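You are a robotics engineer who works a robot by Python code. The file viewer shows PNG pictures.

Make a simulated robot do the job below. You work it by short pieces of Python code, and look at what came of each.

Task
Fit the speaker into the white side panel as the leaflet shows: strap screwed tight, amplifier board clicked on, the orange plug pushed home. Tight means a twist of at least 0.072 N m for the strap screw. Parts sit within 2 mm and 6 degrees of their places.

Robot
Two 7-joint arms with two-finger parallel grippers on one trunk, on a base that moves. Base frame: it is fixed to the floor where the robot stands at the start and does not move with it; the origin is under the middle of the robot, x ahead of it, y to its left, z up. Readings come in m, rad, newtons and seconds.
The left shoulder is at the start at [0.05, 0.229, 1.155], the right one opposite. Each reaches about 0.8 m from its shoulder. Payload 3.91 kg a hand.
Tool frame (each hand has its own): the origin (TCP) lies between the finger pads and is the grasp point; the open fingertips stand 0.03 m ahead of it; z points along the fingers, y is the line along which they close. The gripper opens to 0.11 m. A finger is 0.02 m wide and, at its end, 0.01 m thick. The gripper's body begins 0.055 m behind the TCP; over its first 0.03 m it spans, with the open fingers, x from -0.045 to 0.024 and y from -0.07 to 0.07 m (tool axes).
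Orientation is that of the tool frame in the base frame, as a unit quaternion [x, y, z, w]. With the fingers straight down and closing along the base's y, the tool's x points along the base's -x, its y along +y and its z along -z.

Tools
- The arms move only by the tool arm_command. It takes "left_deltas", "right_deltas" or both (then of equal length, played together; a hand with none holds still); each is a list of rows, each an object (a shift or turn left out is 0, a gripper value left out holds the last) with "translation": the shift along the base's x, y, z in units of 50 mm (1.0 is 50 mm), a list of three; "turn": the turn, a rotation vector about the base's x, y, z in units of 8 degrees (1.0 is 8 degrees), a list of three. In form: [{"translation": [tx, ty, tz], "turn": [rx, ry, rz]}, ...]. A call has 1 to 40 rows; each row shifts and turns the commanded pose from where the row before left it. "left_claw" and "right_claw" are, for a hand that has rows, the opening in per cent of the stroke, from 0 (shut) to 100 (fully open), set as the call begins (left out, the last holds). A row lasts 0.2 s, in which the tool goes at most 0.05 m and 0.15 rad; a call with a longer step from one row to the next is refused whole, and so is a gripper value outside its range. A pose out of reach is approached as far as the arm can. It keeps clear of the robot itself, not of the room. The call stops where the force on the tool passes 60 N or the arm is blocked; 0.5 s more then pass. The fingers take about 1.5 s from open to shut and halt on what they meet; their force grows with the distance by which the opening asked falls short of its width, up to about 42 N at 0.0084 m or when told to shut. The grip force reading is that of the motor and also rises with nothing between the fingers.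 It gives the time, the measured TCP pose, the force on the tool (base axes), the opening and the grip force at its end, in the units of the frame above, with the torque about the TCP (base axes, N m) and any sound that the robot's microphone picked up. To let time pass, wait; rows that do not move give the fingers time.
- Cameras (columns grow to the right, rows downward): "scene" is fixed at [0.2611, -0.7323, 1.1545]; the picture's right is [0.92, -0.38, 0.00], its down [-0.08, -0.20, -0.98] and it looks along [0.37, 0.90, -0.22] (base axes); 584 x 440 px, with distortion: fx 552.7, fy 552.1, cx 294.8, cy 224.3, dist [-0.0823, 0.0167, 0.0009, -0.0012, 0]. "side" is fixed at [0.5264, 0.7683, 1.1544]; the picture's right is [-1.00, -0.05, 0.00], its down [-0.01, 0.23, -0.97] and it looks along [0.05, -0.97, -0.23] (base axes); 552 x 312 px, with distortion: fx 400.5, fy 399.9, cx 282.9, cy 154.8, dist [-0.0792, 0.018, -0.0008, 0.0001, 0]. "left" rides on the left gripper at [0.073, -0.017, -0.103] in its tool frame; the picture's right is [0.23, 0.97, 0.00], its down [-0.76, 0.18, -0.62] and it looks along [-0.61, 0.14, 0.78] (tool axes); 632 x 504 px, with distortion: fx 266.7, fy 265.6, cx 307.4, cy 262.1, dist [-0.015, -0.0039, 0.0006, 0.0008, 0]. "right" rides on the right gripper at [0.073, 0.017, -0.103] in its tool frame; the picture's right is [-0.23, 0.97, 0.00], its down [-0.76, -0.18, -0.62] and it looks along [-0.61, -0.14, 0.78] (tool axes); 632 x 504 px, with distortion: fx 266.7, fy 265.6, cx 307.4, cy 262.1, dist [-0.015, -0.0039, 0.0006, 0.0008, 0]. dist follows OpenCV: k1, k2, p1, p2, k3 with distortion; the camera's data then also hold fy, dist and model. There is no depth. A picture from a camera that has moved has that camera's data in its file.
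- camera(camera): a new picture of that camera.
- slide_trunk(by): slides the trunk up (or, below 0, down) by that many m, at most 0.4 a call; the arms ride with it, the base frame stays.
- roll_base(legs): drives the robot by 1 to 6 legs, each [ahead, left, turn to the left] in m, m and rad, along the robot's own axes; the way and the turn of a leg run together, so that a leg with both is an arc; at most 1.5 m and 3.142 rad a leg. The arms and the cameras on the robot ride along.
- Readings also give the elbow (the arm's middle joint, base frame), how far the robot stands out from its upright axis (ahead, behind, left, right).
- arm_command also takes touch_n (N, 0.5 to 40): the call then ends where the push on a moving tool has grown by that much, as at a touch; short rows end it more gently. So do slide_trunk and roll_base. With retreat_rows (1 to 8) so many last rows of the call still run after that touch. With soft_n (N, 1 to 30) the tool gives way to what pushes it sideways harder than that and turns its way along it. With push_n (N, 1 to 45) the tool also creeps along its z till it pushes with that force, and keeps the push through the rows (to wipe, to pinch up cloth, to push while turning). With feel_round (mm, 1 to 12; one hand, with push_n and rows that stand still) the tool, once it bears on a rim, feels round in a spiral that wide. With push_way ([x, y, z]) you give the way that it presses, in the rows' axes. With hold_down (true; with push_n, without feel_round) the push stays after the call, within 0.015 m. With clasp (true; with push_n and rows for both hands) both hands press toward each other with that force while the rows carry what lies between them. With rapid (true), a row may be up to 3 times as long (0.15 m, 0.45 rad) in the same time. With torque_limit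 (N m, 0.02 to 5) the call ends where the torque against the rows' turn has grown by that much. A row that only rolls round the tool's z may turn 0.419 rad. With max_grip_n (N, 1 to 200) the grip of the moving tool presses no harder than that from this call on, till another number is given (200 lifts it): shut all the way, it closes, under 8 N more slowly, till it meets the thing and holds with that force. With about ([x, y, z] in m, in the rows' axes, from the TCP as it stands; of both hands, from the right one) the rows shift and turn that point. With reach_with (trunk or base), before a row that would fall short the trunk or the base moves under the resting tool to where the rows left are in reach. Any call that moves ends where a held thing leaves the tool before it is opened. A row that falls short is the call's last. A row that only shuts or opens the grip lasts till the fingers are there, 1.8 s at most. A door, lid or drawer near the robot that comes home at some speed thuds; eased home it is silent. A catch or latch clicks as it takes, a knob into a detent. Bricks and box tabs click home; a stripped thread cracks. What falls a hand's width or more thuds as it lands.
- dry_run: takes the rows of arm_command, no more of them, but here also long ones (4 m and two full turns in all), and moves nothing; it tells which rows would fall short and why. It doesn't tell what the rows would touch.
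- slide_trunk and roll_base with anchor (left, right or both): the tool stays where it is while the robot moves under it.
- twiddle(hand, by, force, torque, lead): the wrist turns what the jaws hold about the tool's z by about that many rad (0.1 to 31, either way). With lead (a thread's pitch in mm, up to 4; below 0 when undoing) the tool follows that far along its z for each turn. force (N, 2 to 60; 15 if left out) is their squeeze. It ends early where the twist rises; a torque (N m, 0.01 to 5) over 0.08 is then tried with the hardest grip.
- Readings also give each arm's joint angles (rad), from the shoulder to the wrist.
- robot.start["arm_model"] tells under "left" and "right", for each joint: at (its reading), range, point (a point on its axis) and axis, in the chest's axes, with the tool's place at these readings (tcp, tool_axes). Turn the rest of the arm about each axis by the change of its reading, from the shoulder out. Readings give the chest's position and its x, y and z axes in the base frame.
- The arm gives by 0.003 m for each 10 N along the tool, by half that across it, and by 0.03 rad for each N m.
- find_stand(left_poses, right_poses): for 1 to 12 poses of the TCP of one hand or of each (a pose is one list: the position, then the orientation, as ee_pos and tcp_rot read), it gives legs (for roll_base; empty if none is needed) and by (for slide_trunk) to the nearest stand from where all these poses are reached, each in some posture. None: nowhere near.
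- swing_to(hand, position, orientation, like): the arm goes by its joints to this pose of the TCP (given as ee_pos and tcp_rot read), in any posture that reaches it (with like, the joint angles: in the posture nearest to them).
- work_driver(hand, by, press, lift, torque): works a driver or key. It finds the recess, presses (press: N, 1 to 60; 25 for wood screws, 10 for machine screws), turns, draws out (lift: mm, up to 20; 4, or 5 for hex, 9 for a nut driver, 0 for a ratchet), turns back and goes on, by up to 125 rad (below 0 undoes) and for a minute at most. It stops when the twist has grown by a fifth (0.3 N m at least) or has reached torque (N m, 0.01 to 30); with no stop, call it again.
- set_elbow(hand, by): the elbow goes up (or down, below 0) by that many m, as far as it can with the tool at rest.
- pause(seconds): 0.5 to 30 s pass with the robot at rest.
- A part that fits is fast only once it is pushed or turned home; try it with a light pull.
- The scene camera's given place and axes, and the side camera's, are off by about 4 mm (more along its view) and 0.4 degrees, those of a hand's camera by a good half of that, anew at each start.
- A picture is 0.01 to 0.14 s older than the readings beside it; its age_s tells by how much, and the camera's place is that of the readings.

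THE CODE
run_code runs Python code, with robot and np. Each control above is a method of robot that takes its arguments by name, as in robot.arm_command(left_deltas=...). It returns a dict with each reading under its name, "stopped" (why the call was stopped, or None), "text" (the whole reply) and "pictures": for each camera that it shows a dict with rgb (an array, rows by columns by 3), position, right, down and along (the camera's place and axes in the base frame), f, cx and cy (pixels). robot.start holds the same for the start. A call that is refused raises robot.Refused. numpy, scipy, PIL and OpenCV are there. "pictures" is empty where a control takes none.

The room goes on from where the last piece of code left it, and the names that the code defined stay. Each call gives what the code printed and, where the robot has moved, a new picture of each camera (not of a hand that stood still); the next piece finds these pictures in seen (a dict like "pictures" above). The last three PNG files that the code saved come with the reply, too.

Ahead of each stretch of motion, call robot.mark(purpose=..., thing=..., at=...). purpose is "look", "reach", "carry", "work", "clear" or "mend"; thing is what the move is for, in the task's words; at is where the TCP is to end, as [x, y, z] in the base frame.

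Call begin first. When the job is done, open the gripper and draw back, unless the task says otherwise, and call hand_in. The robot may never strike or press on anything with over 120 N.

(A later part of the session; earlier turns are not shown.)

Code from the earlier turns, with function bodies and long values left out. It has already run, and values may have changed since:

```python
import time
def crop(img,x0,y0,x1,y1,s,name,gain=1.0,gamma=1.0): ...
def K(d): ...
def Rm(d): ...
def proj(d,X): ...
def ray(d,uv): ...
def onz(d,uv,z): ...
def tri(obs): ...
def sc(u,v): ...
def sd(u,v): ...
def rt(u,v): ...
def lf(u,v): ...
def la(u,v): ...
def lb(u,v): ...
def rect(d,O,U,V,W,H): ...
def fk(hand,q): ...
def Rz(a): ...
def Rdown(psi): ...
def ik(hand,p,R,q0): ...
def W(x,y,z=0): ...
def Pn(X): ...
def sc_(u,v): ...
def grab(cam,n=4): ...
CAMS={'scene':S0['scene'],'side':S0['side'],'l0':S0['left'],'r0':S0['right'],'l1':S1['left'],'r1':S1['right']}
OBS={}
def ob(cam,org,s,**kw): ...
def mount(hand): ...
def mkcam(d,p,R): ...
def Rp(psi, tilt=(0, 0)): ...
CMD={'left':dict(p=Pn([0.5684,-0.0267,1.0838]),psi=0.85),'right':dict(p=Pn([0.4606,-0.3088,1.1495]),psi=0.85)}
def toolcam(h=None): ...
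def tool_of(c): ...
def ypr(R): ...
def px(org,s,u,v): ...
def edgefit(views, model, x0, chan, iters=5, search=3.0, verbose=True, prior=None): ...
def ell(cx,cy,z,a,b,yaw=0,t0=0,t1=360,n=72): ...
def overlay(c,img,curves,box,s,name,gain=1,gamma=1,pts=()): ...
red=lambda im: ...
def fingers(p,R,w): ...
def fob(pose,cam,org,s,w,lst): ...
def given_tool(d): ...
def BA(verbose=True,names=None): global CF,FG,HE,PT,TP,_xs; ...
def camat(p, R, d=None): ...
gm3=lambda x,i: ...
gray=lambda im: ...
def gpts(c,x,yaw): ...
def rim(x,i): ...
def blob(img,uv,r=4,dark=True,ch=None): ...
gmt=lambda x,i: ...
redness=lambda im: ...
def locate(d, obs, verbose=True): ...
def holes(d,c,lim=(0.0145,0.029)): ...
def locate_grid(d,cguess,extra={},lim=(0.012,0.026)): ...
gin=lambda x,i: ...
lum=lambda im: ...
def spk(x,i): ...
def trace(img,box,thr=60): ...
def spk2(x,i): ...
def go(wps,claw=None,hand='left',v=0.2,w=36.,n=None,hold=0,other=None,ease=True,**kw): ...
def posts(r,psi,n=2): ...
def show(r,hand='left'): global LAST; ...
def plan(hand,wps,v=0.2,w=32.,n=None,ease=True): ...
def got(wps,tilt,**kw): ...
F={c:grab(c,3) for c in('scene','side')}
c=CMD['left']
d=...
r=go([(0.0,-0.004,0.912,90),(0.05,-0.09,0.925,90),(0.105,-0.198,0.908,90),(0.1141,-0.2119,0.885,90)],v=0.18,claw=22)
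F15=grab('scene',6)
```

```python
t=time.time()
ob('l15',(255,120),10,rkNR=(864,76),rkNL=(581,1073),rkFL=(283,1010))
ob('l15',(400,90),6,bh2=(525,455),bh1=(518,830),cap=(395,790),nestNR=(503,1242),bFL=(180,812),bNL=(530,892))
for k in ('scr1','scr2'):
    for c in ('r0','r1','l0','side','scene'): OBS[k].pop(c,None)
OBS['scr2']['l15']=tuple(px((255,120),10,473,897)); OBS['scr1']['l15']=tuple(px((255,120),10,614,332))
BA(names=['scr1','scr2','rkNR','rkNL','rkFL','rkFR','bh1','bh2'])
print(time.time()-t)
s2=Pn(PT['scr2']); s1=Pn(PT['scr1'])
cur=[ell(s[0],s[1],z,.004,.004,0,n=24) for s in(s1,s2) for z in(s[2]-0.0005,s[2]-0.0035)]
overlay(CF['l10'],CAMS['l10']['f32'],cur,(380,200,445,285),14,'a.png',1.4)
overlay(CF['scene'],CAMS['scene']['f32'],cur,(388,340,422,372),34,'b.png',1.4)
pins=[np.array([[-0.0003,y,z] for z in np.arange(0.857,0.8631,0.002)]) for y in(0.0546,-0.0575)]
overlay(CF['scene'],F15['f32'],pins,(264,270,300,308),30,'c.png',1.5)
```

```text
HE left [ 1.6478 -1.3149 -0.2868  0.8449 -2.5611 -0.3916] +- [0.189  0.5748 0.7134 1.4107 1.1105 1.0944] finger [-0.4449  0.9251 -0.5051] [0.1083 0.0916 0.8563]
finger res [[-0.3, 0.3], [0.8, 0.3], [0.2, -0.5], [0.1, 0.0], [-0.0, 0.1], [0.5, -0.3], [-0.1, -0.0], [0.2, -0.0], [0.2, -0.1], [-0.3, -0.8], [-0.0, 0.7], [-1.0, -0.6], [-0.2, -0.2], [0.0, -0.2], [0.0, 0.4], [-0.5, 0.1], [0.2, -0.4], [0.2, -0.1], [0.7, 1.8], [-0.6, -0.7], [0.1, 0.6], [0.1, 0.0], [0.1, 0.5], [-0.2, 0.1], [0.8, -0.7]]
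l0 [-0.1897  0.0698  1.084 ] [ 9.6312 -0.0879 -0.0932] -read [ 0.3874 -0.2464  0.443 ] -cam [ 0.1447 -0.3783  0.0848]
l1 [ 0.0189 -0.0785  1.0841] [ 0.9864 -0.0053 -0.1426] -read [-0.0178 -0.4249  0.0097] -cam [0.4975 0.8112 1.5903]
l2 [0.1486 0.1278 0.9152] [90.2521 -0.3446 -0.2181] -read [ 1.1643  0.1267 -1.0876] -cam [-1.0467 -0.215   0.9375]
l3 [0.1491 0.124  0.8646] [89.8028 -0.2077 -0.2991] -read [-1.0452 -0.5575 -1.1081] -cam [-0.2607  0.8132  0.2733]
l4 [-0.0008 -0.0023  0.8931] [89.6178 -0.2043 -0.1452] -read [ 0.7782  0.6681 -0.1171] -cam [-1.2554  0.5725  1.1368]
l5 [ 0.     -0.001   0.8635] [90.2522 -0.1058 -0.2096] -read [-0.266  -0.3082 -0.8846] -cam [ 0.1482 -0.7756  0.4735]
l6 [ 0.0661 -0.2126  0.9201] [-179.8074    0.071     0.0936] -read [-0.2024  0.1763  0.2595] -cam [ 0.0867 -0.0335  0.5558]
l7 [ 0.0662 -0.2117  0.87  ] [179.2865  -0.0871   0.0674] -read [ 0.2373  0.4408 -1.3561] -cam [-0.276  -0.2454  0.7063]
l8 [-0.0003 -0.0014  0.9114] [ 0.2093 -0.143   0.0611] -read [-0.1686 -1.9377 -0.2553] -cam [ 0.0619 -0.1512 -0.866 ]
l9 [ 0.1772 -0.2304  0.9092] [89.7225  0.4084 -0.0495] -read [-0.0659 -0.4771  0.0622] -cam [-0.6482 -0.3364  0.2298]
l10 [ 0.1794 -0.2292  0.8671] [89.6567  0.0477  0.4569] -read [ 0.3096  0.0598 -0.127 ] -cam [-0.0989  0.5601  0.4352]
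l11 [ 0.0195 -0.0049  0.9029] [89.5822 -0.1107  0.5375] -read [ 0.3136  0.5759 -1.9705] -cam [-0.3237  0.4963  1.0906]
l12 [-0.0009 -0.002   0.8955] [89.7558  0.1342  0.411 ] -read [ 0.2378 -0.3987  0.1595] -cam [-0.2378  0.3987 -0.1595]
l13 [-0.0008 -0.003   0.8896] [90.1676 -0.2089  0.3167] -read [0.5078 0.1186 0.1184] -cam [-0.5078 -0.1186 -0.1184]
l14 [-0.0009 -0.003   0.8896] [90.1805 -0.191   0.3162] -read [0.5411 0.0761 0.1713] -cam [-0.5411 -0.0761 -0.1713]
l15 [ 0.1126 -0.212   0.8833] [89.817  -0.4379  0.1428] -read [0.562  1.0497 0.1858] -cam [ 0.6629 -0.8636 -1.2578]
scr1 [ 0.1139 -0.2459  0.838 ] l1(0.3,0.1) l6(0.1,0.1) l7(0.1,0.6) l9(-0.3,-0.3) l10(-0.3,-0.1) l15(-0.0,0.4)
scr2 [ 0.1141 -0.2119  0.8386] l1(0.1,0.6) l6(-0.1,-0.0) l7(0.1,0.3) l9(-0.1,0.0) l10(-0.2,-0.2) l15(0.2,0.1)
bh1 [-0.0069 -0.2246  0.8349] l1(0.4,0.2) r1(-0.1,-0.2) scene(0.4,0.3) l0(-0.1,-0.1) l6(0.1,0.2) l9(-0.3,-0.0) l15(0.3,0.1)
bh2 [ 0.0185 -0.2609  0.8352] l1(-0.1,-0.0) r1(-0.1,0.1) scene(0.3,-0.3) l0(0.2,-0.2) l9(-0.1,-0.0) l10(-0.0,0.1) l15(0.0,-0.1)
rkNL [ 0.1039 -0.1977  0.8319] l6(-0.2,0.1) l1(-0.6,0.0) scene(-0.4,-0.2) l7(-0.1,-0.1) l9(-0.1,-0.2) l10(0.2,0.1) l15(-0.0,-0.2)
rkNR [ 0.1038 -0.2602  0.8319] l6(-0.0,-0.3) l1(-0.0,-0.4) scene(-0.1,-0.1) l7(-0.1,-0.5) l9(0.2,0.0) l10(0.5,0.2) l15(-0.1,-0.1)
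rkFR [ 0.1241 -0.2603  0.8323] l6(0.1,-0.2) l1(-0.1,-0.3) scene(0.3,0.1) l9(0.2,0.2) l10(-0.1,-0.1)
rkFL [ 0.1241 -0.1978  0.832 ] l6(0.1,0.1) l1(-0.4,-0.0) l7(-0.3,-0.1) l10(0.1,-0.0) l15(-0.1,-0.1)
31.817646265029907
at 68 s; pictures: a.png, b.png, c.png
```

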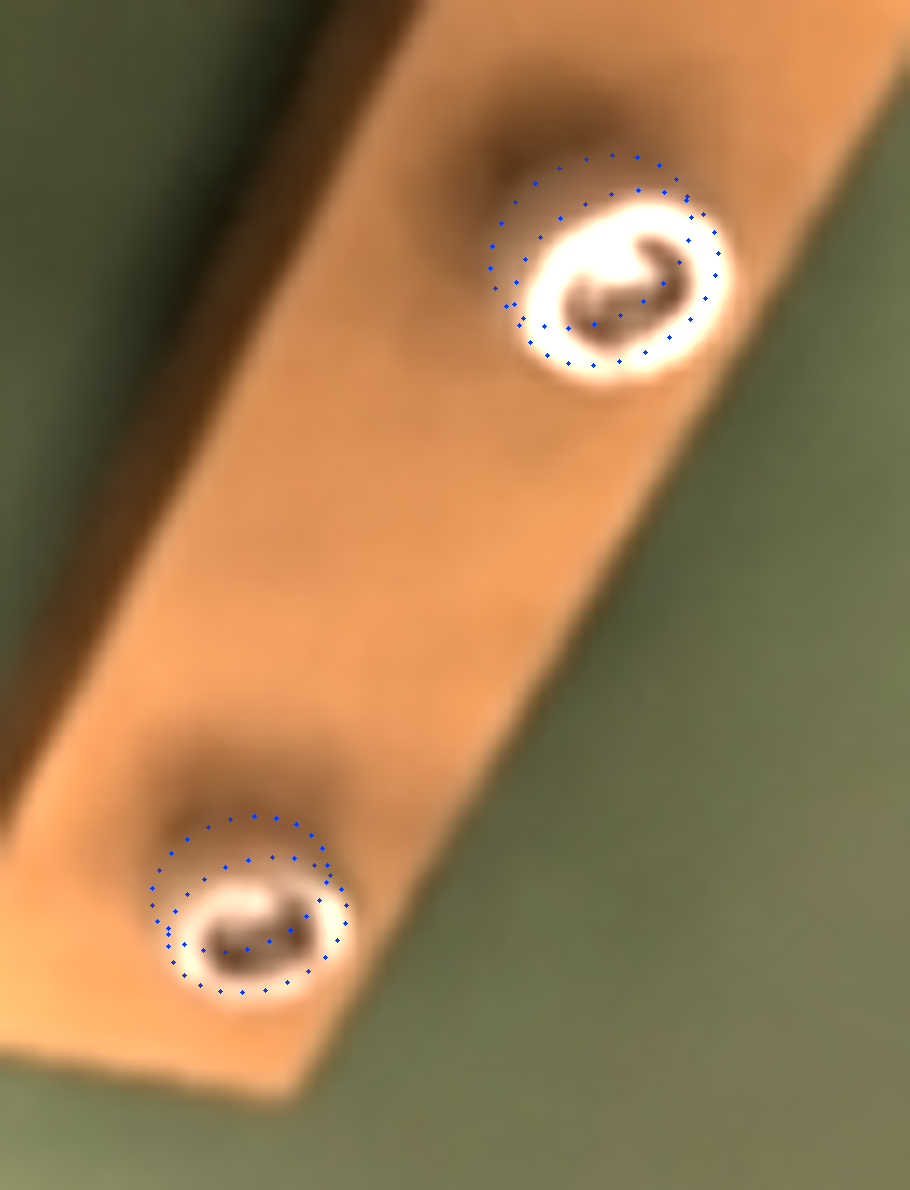

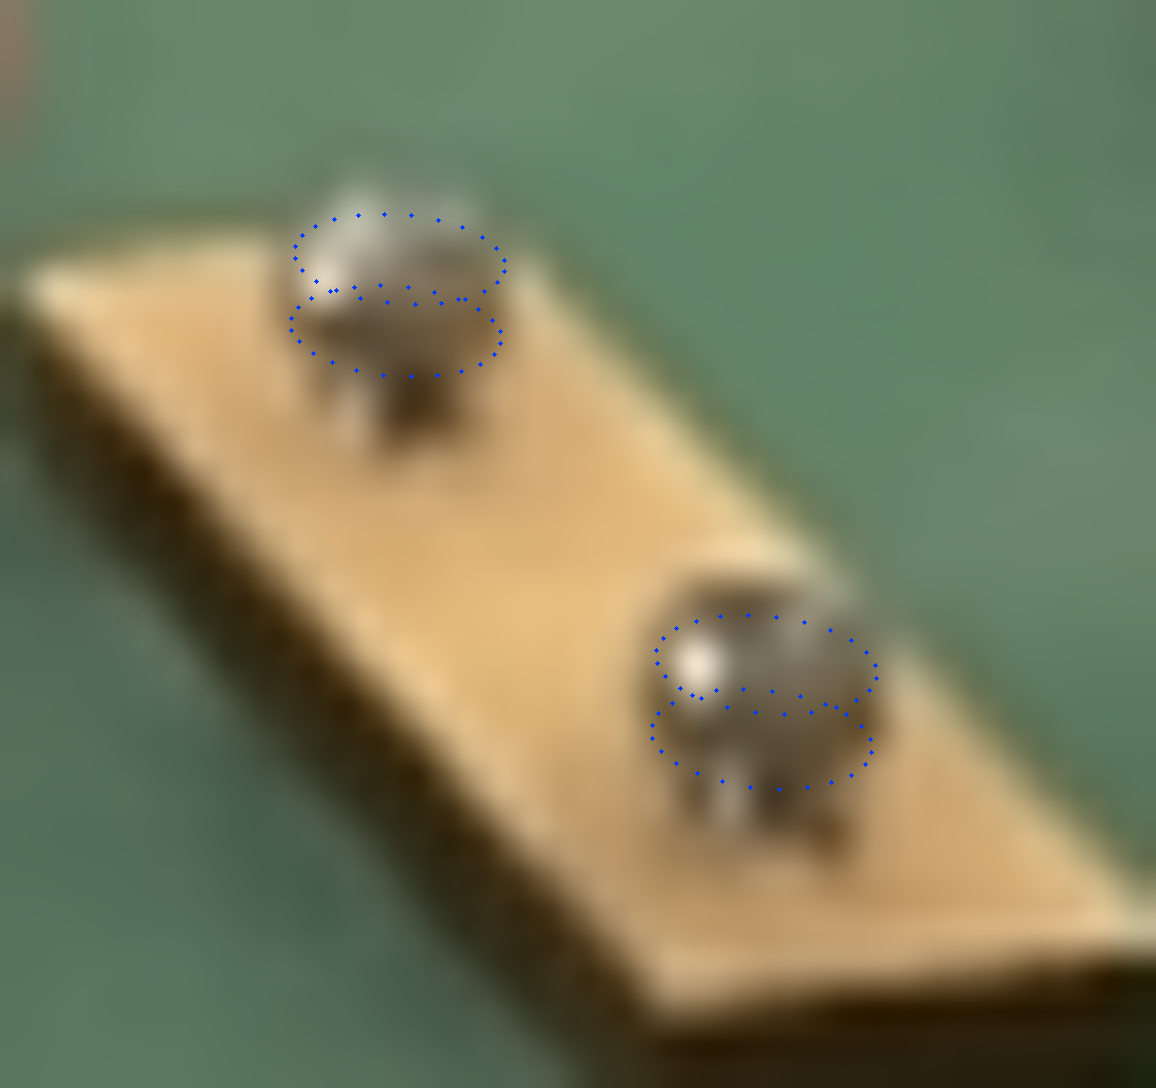

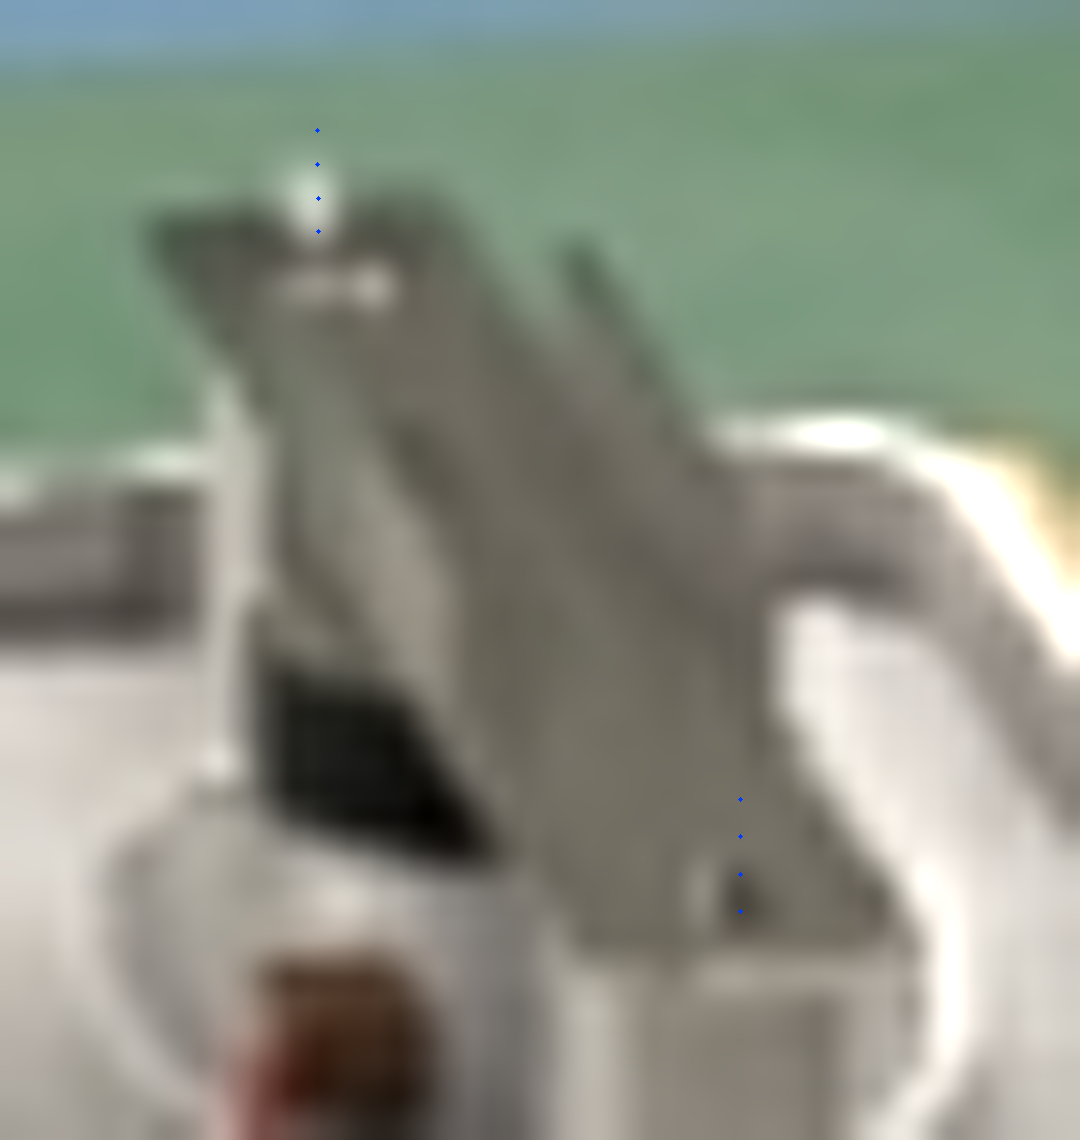

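```python
for k in ('l12','l13','l14'): globals()['pic_'+k]=CAMS.pop(k)
CMD['left']=dict(p=Pn(TP['l15'][0]),psi=89.82)
robot.mark(purpose='reach',thing='strap screw',at=W(0.1141,-0.2119,0.8665).tolist())
r=got([(0.1141,-0.2119,0.8665,90)],(0.3,0),v=0.05,claw=15)
r=robot.arm_command(left_deltas=[{}],left_claw=0,max_grip_n=14); show(r)
d16=grab('left',4)
crop(d16['f32'],265,130,365,260,10,'a.png',1.5,1.0)
F=grab('scene',4); crop(F['f32'],380,325,425,378,22,'b.png',1.6)
```

```text
t 69.3 | P [ 0.1143 -0.2114  0.8674] yaw,tx,ty [89.84 -0.41  0.05] F [-0.5  0.3 -0.3] T [-0.03 -0.   -0.02] w 0.0164 gf 0.1
    left joints allow a turn about the tool's z of: [2.618, -3.316]
   cmd [ 0.1141 -0.2119  0.8665 90.    ] read-cmd mm [0.2 0.5 0.9]
t 70.2 | P [ 0.114  -0.2116  0.8677] yaw,tx,ty [89.84 -0.34  0.13] F [-0.9  0.1  1.2] T [0.01 0.05 0.01] w 0.0082 gf 11.9
    left joints allow a turn about the tool's z of: [2.618, -3.316]
at 70 s; pictures: scene, left, side, a.png, b.png
```

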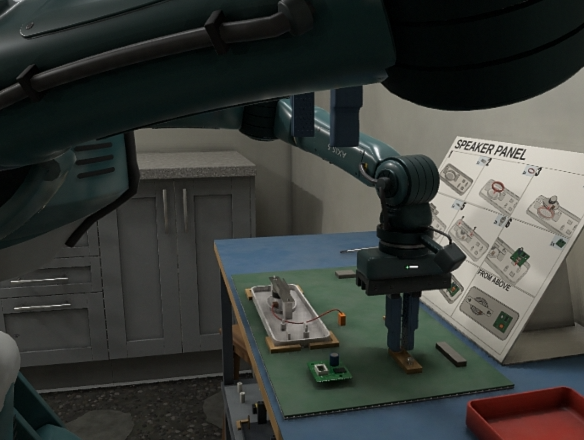

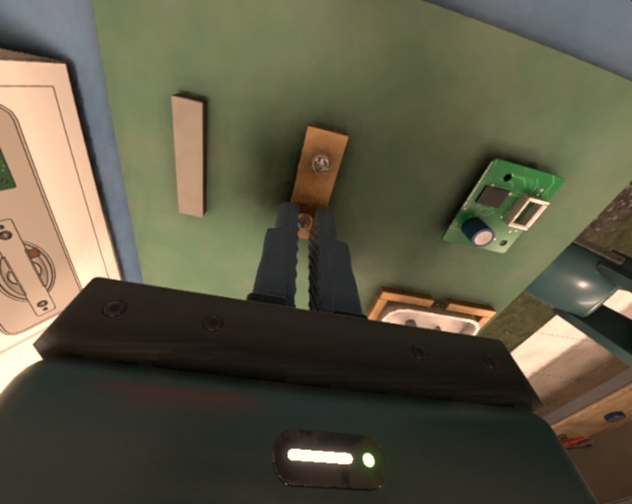

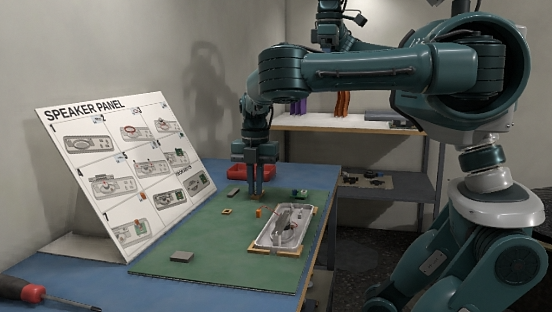

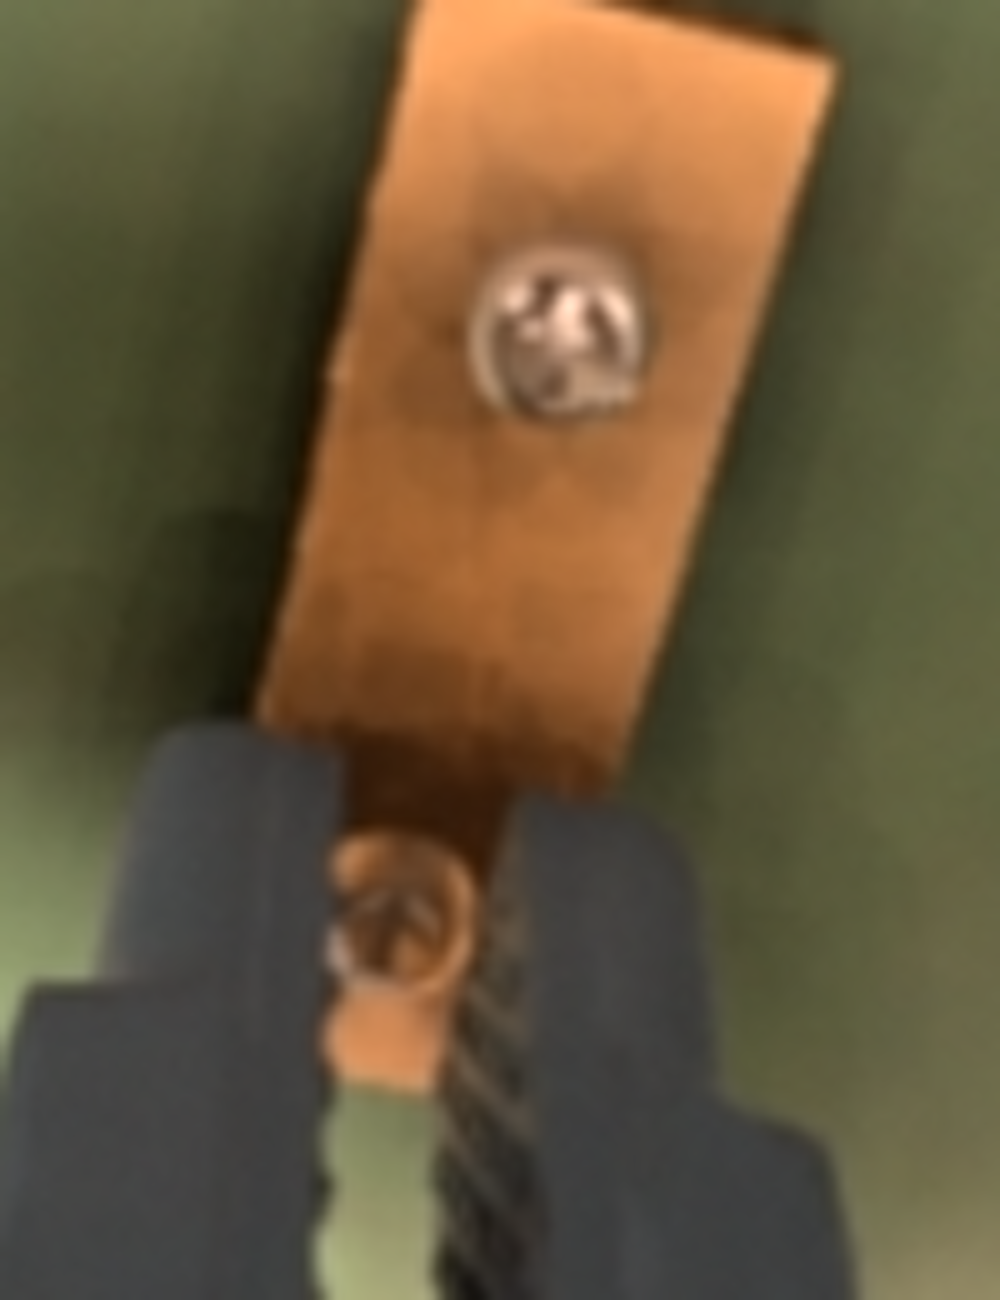

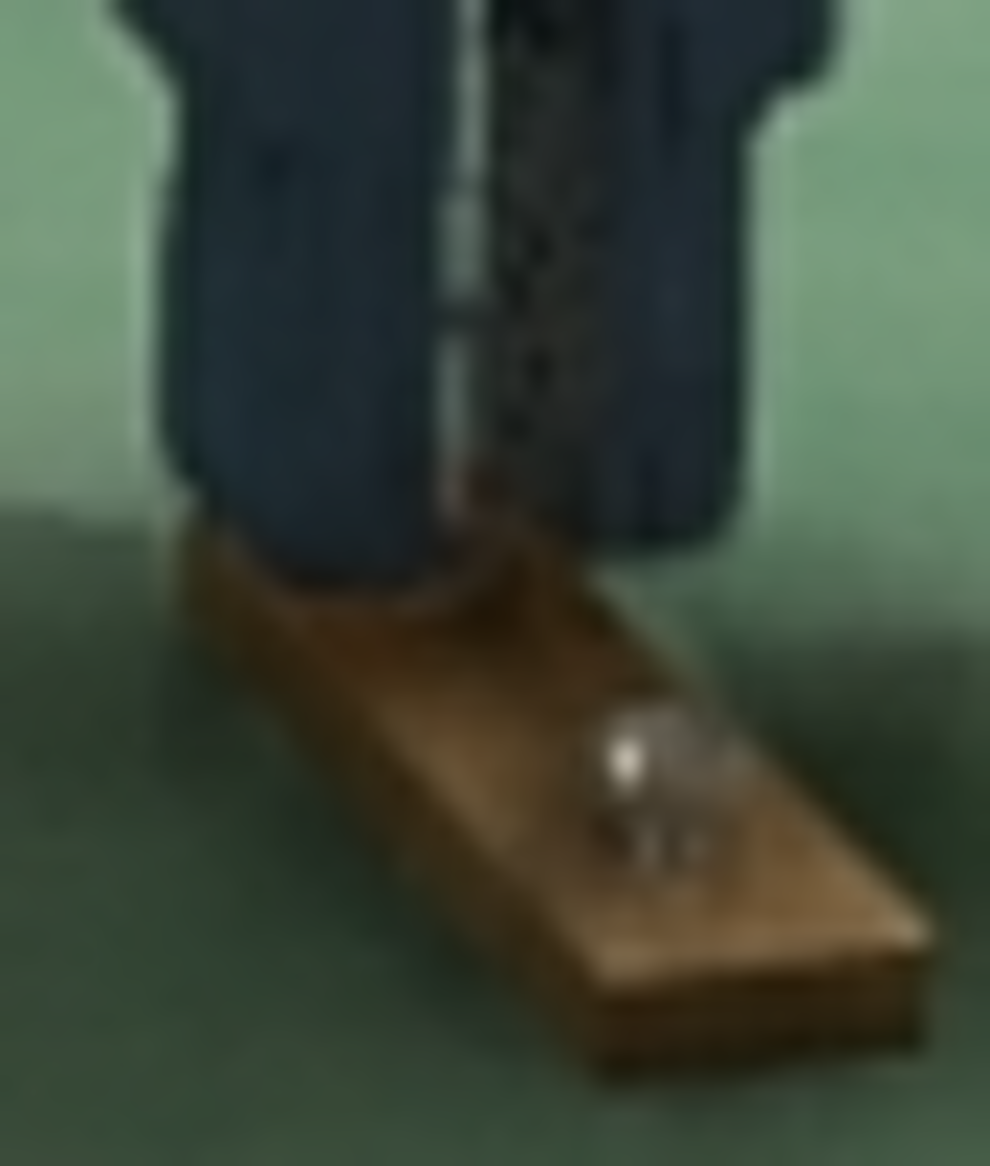

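```python
cg=camat(Pn(r['left_ee_pos']),Rp(89.84,(-0.35,0.1)))
o={'rkNR':px((265,130),10,841,63),'scr1':px((265,130),10,562,335),'bh2':blob(d16['f32'],proj(cg,PT['bh2'])[0],6,ch=lambda im:im[...,1]),'bh1':blob(d16['f32'],proj(cg,PT['bh1'])[0],5,ch=lambda im:im[...,1])}
c16,p16,R16=locate(d16,o)
top=PT['scr2']; relS=(top-W(*p16))@R16; print('screw top in tool frame',relS*1e3, 'pred px',proj(c16,top),'seen',px((265,130),10,392,930))
robot.mark(purpose='carry',thing='strap screw',at=W(-0.0005,-0.0485,0.904).tolist())
c=CMD['left']['p']
r=go([(c[0],c[1],0.882,90)],v=0.03,ease=False)
r=got([(0.108,-0.203,0.902,90),(0.055,-0.125,0.922,90),(0.006,-0.058,0.918,90),(-0.0005,-0.0485,0.906,90)],(0.15,-0.1),v=0.16)
d17=grab('left',4)
crop(d17['f32'],265,165,365,285,11,'a.png',1.2,1.0)
crop(d17['f32'],200,0,480,200,5,'b.png',1.0,1.5)
F=grab('scene',4); crop(F['f32'],265,265,315,315,20,'c.png',1.6)
```

```text
tool [ 0.1147 -0.2119  0.8671] [89.9013 -0.436   0.1912] res [[-0.2, -0.5], [0.3, 0.7], [0.1, -0.2], [-0.2, 0.1]]
screw top in tool frame [-0.1085  0.8365 28.5366] pred px [[305.1854 223.3483]] seen [303.75 222.55]
t 71.2 | P [ 0.1152 -0.2121  0.8825] yaw,tx,ty [89.84 -0.42  0.21] F [ 0.4  0.3 -0.5] T [ 0.01  0.   -0.01] w 0.0082 gf 11.5
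    left joints allow a turn about the tool's z of: [2.618, -3.316]
   cmd [ 0.1141 -0.2119  0.882  90.    ] read-cmd mm [ 1.1 -0.2  0.5]
t 73.5 | P [-0.     -0.0491  0.9075] yaw,tx,ty [89.93 -0.3  -0.35] F [-0.3  0.  -0.6] T [ 0.03 -0.01  0.  ] w 0.0082 gf 11.6
    left joints allow a turn about the tool's z of: [2.618, -3.316]
   cmd [-0.0005 -0.0485  0.906  90.    ] read-cmd mm [ 0.5 -0.6  1.5]
at 73 s; pictures: scene, left, side, a.png, b.png, c.png
```

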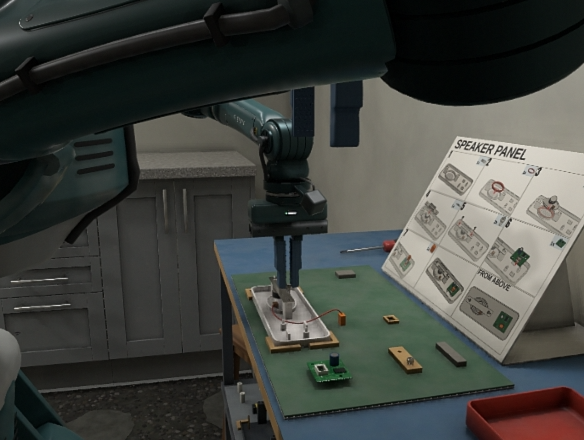

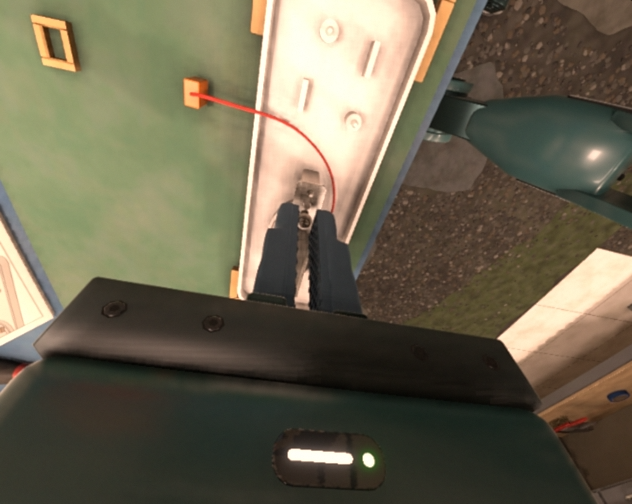

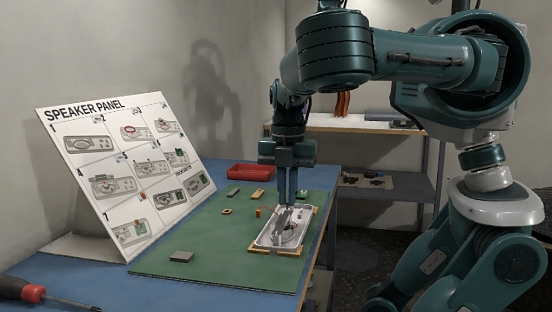

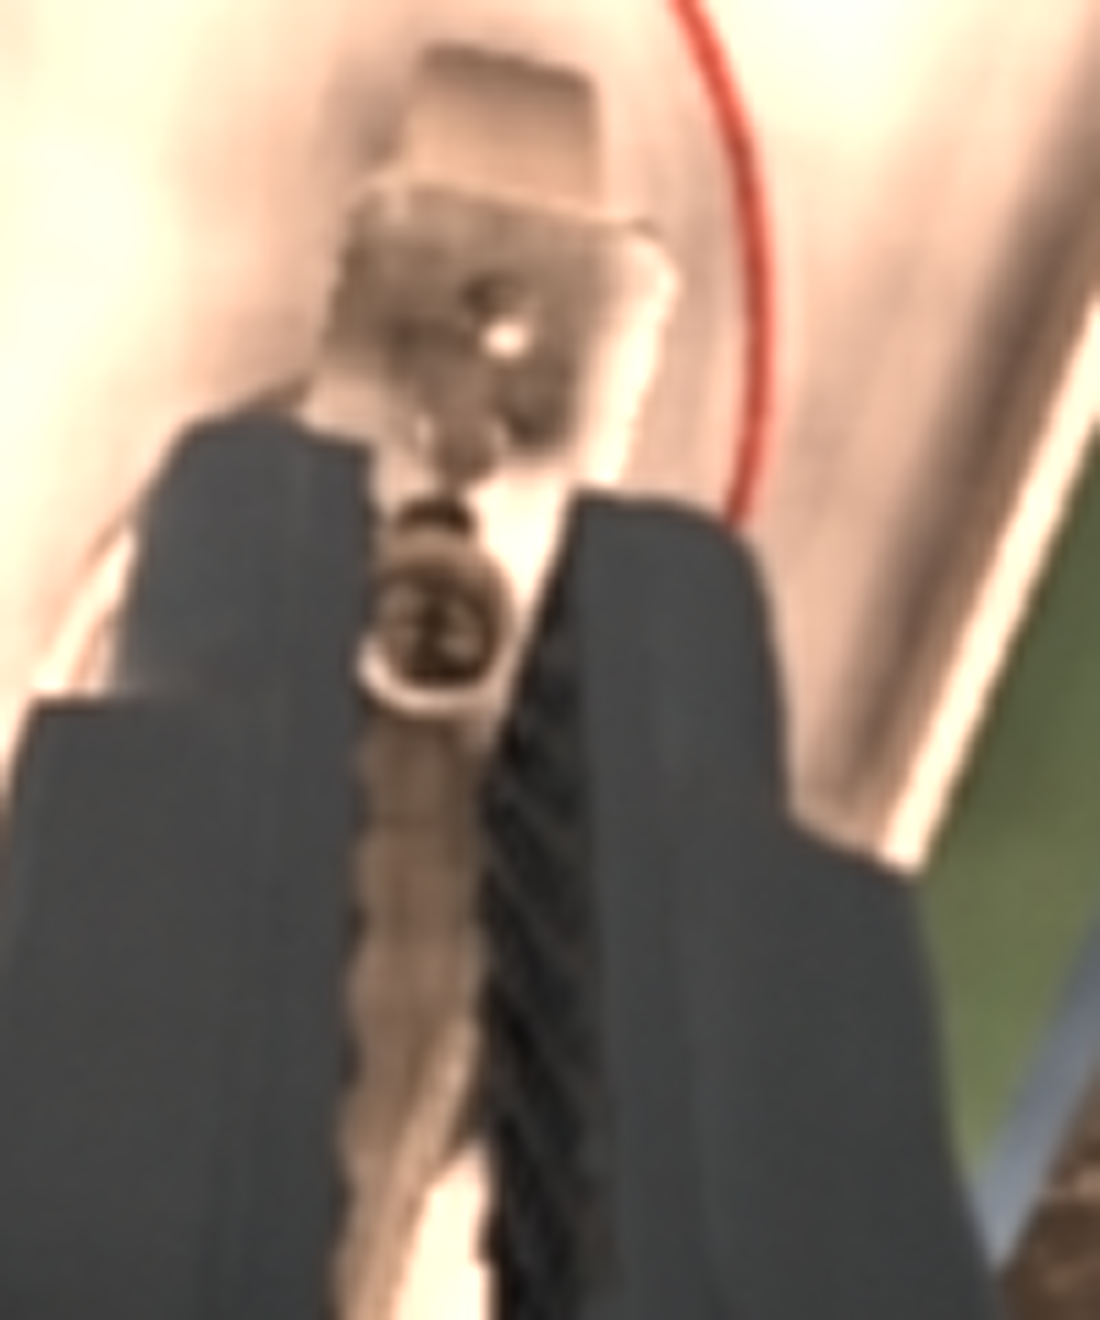

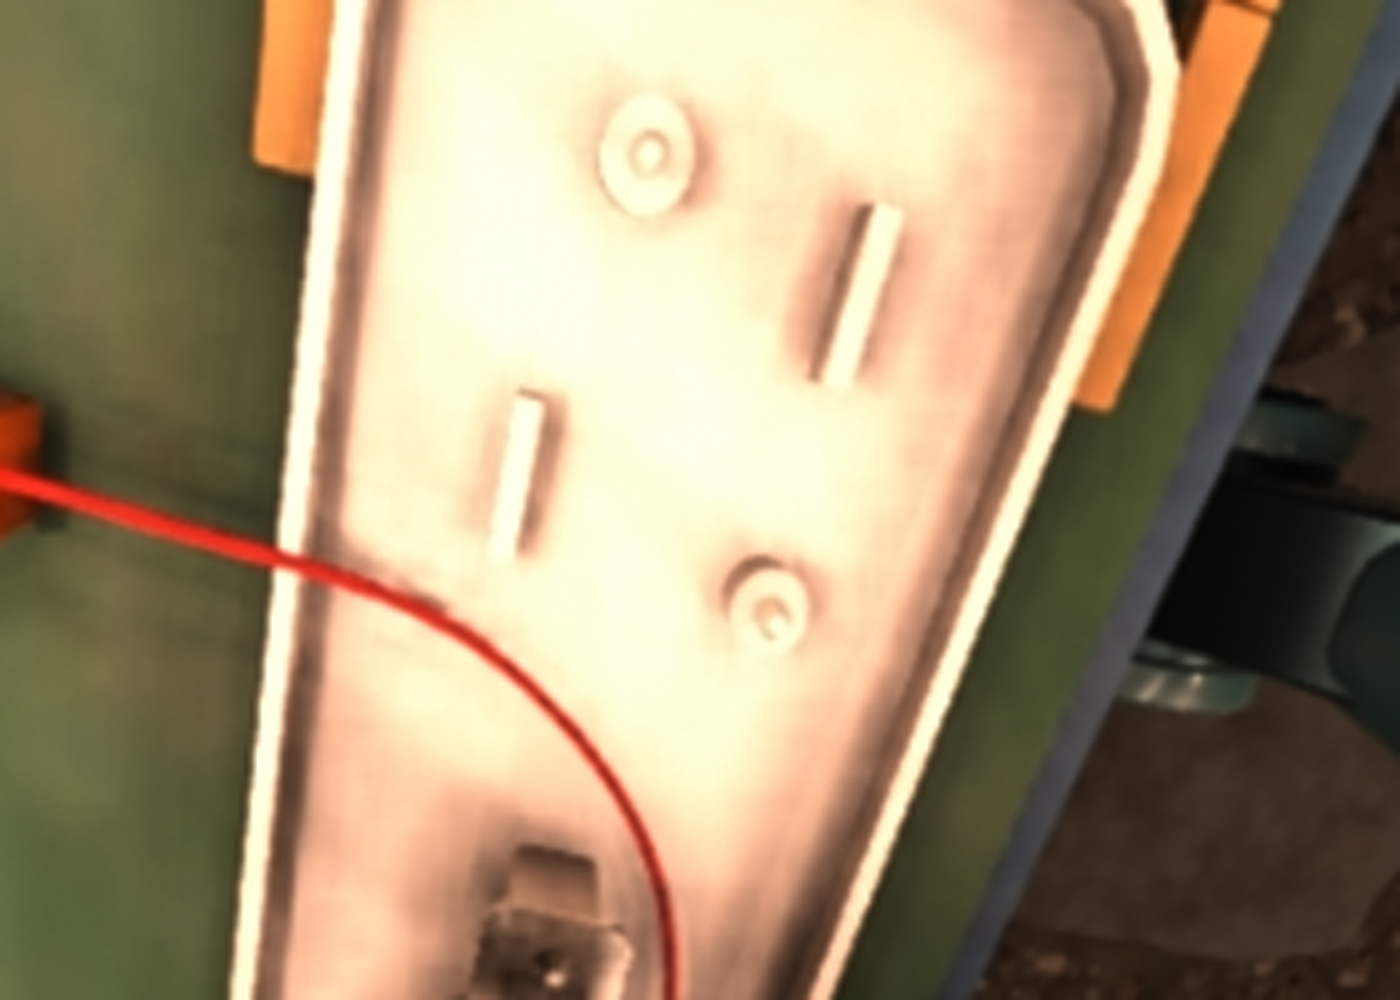

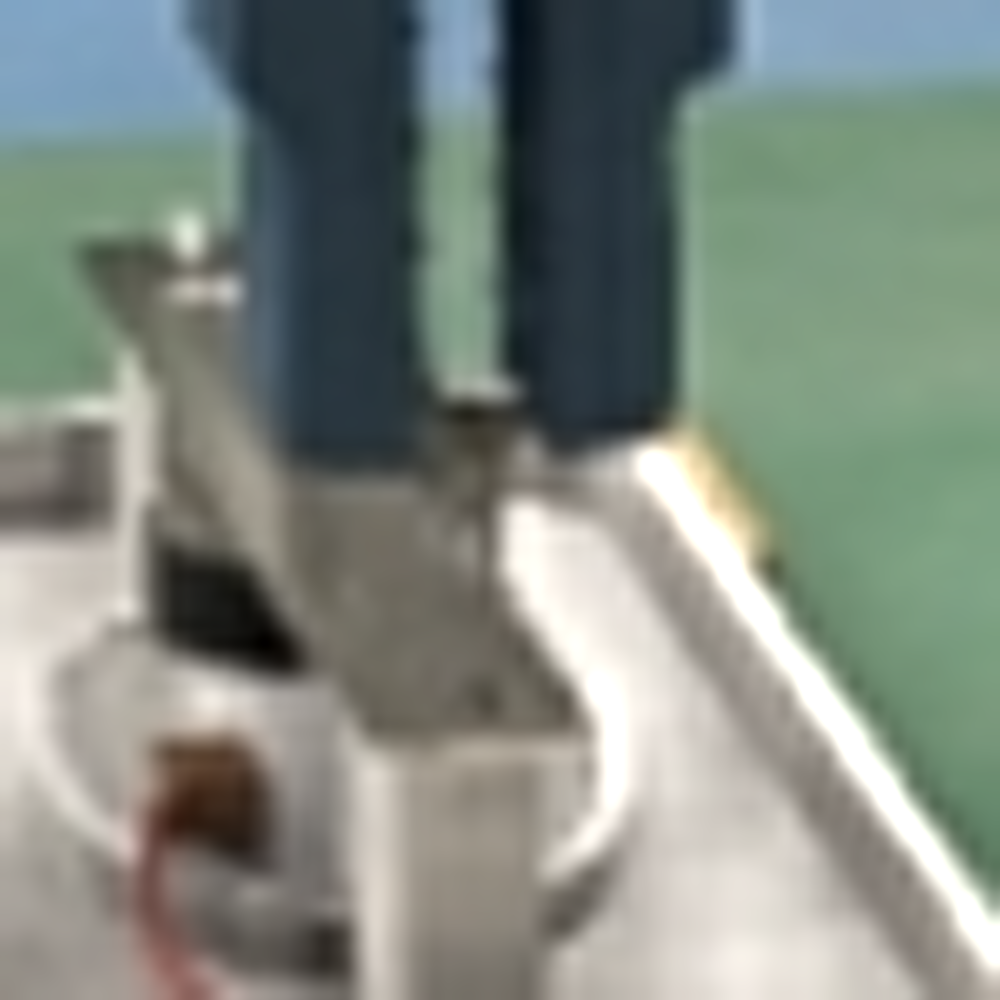

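```python
CAMS['l17']=d17
ob('l17',(200,0),5,pB=(646,154),pA=(768,610),pBt=(652,151),pAt=(776,622),nFRa=(254,163),nNRa=(1113,411))
ob('l1',(125,30),6,nNRa=(921,134))
ob('l17',(265,165),11,pinR=(506,338))
ob('l11',(290,0),6,pinR=(462,764))
ob('l8',(60,90),4,pinR=(607,381))
del OBS['pB']['l1'],OBS['pA']['l1'],OBS['pA']['scene'],OBS['pB']['l8']
BA(names=['pA','pB','pAt','pBt','nFRa','nNRa','pinR','postR'])
c17=CF['l17']; p17,R17=TP['l17']
def screwm(p,R,x=0,y=0,zt=0.0275,L=0.010,rs=0.0024):
    out=[]
    for z,rr,t0,t1 in ((zt,.0038,0,360),(zt+.0045,.00425,-90,90),(zt+.0045+L,rs,-90,90)):
        t=np.radians(np.linspace(t0,t1,14)); out.append(Pn(p+np.c_[x+rr*np.cos(t),y+rr*np.sin(t),z+0*t]@R.T))
    return out
hR=Pn(PT['postR'])
overlay(c17,d17['f32'],screwm(p17,R17)+[ell(hR[0],hR[1],0.857,.0027,.0027,0,n=16)],(288,185,328,237),24,'a.png',1.3)
overlay(CF['scene'],F['f32'],screwm(p17,R17)+[ell(hR[0],hR[1],0.857,.0027,.0027,0,n=16)],(276,276,302,306),34,'b.png',1.8)
F2=grab('side',4)
overlay(CF['side'],F2['f32'],screwm(p17,R17)+[ell(hR[0],hR[1],0.857,.0027,.0027,0,n=16)],(274,194,302,224),34,'c.png',1.2)
```

```text
HE left [ 1.6435 -1.2086 -0.3407  0.1147 -2.6447 -0.0287] +- [0.1862 0.5696 0.7099 1.3707 1.0932 1.0797] finger [-0.4499  0.9435 -0.4629] [0.108  0.0915 0.8514]
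finger res [[-0.3, 0.3], [0.8, 0.3], [0.2, -0.5], [0.1, 0.0], [-0.0, 0.1], [0.5, -0.3], [-0.1, -0.0], [0.2, -0.0], [0.2, -0.1], [-0.2, -0.8], [-0.0, 0.6], [-1.0, -0.6], [-0.2, -0.2], [0.0, -0.2], [0.0, 0.4], [-0.5, 0.1], [0.2, -0.4], [0.2, -0.1], [0.7, 1.7], [-0.6, -0.6], [0.1, 0.6], [0.1, 0.1], [0.2, 0.5], [-0.3, 0.1], [0.8, -0.7]]
l0 [-0.1897  0.0699  1.084 ] [ 9.62   -0.075  -0.0946] -read [ 0.3396 -0.216   0.4165] -cam [ 0.097  -0.3479  0.0583]
l1 [ 0.0188 -0.0784  1.084 ] [ 0.9815 -0.003  -0.1546] -read [-0.1074 -0.3467 -0.0734] -cam [0.4079 0.8895 1.5072]
l2 [0.1485 0.1279 0.9152] [90.2496 -0.3439 -0.2215] -read [ 1.0956  0.222  -1.1073] -cam [-1.1153 -0.1197  0.9177]
l3 [0.149  0.1241 0.8645] [89.8003 -0.2065 -0.3016] -read [-1.0931 -0.4939 -1.165 ] -cam [-0.3086  0.8768  0.2165]
l4 [-0.0009 -0.0024  0.8932] [89.6615 -0.2071 -0.1435] -read [ 0.7364  0.5826 -0.037 ] -cam [-1.2972  0.487   1.2169]
l5 [-0.     -0.001   0.8635] [90.2532 -0.1048 -0.2106] -read [-0.3246 -0.3768 -0.8713] -cam [ 0.0895 -0.8443  0.4869]
l6 [ 0.066  -0.2126  0.92  ] [-179.8002    0.0794    0.0954] -read [-0.3496  0.1718  0.2247] -cam [-0.0606 -0.038   0.5211]
l7 [ 0.0661 -0.2117  0.87  ] [179.2859  -0.0872   0.0659] -read [ 0.1416  0.4489 -1.4041] -cam [-0.3717 -0.2372  0.6583]
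l8 [-0.0002 -0.0014  0.9114] [ 0.2653 -0.1596  0.0892] -read [-0.1171 -1.9208 -0.3242] -cam [ 0.1135 -0.1343 -0.9348]
l9 [ 0.1772 -0.2304  0.9092] [89.722   0.413  -0.0515] -read [-0.0837 -0.4666  0.0522] -cam [-0.666  -0.3259  0.2198]
l10 [ 0.1794 -0.2292  0.867 ] [89.6562  0.0477  0.4572] -read [ 0.311   0.0392 -0.1607] -cam [-0.0975  0.5395  0.4015]
l11 [ 0.0194 -0.005   0.903 ] [89.6114 -0.1268  0.5218] -read [ 0.2143  0.4721 -1.9394] -cam [-0.423   0.3925  1.1217]
l15 [ 0.1125 -0.212   0.8832] [89.8165 -0.4366  0.1411] -read [0.4763 1.0416 0.1244] -cam [ 0.5773 -0.8717 -1.3193]
l17 [ 0.0006 -0.0486  0.907 ] [89.7929 -0.4166 -0.2468] -read [ 0.5625  0.5187 -0.4743] -cam [ 0.9411 -0.583   1.213 ]
postR [-0.0007 -0.0486  0.8558] scene(-0.4,-0.1) side(-0.0,-0.2) r0(-0.1,-0.4) l1(0.2,0.0) r1(0.2,-0.5) l4(-0.3,0.1) l5(0.1,-0.0) l6(0.0,0.1) l8(0.0,0.0) l11(-0.0,-0.3)
nFRa [ 0.0463 -0.1252  0.8324] l6(-0.5,0.1) l1(0.0,0.1) l8(0.5,0.1) l17(0.2,-0.7)
pA [-0.0167 -0.0974  0.8389] l6(0.7,-0.1) l4(0.1,-0.0) l8(-0.8,-0.2) l11(-0.2,0.1) l17(-0.4,1.0)
pB [ 0.008 -0.134  0.838] l6(0.1,-0.1) scene(-0.0,-0.4) l17(0.1,0.0)
pAt [-0.0172 -0.0979  0.8446] l6(0.1,-0.5) l4(-0.0,-0.1) scene(0.2,-0.2) l8(-0.0,0.2) l11(0.0,0.1) l17(0.5,0.1)
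pBt [ 0.0079 -0.1339  0.8446] l6(-0.4,-0.0) scene(-0.1,0.7) l8(-0.3,-0.3) l17(-0.3,-0.0)
nNRa [-0.0484 -0.125   0.8327] l17(-0.0,0.1) l1(-0.1,-0.0)
pinR [-0.0008 -0.0582  0.8617] l17(-0.2,-0.2) l11(0.4,-0.0) l8(0.3,0.2)
at 73 s; pictures: a.png, b.png, c.png
```

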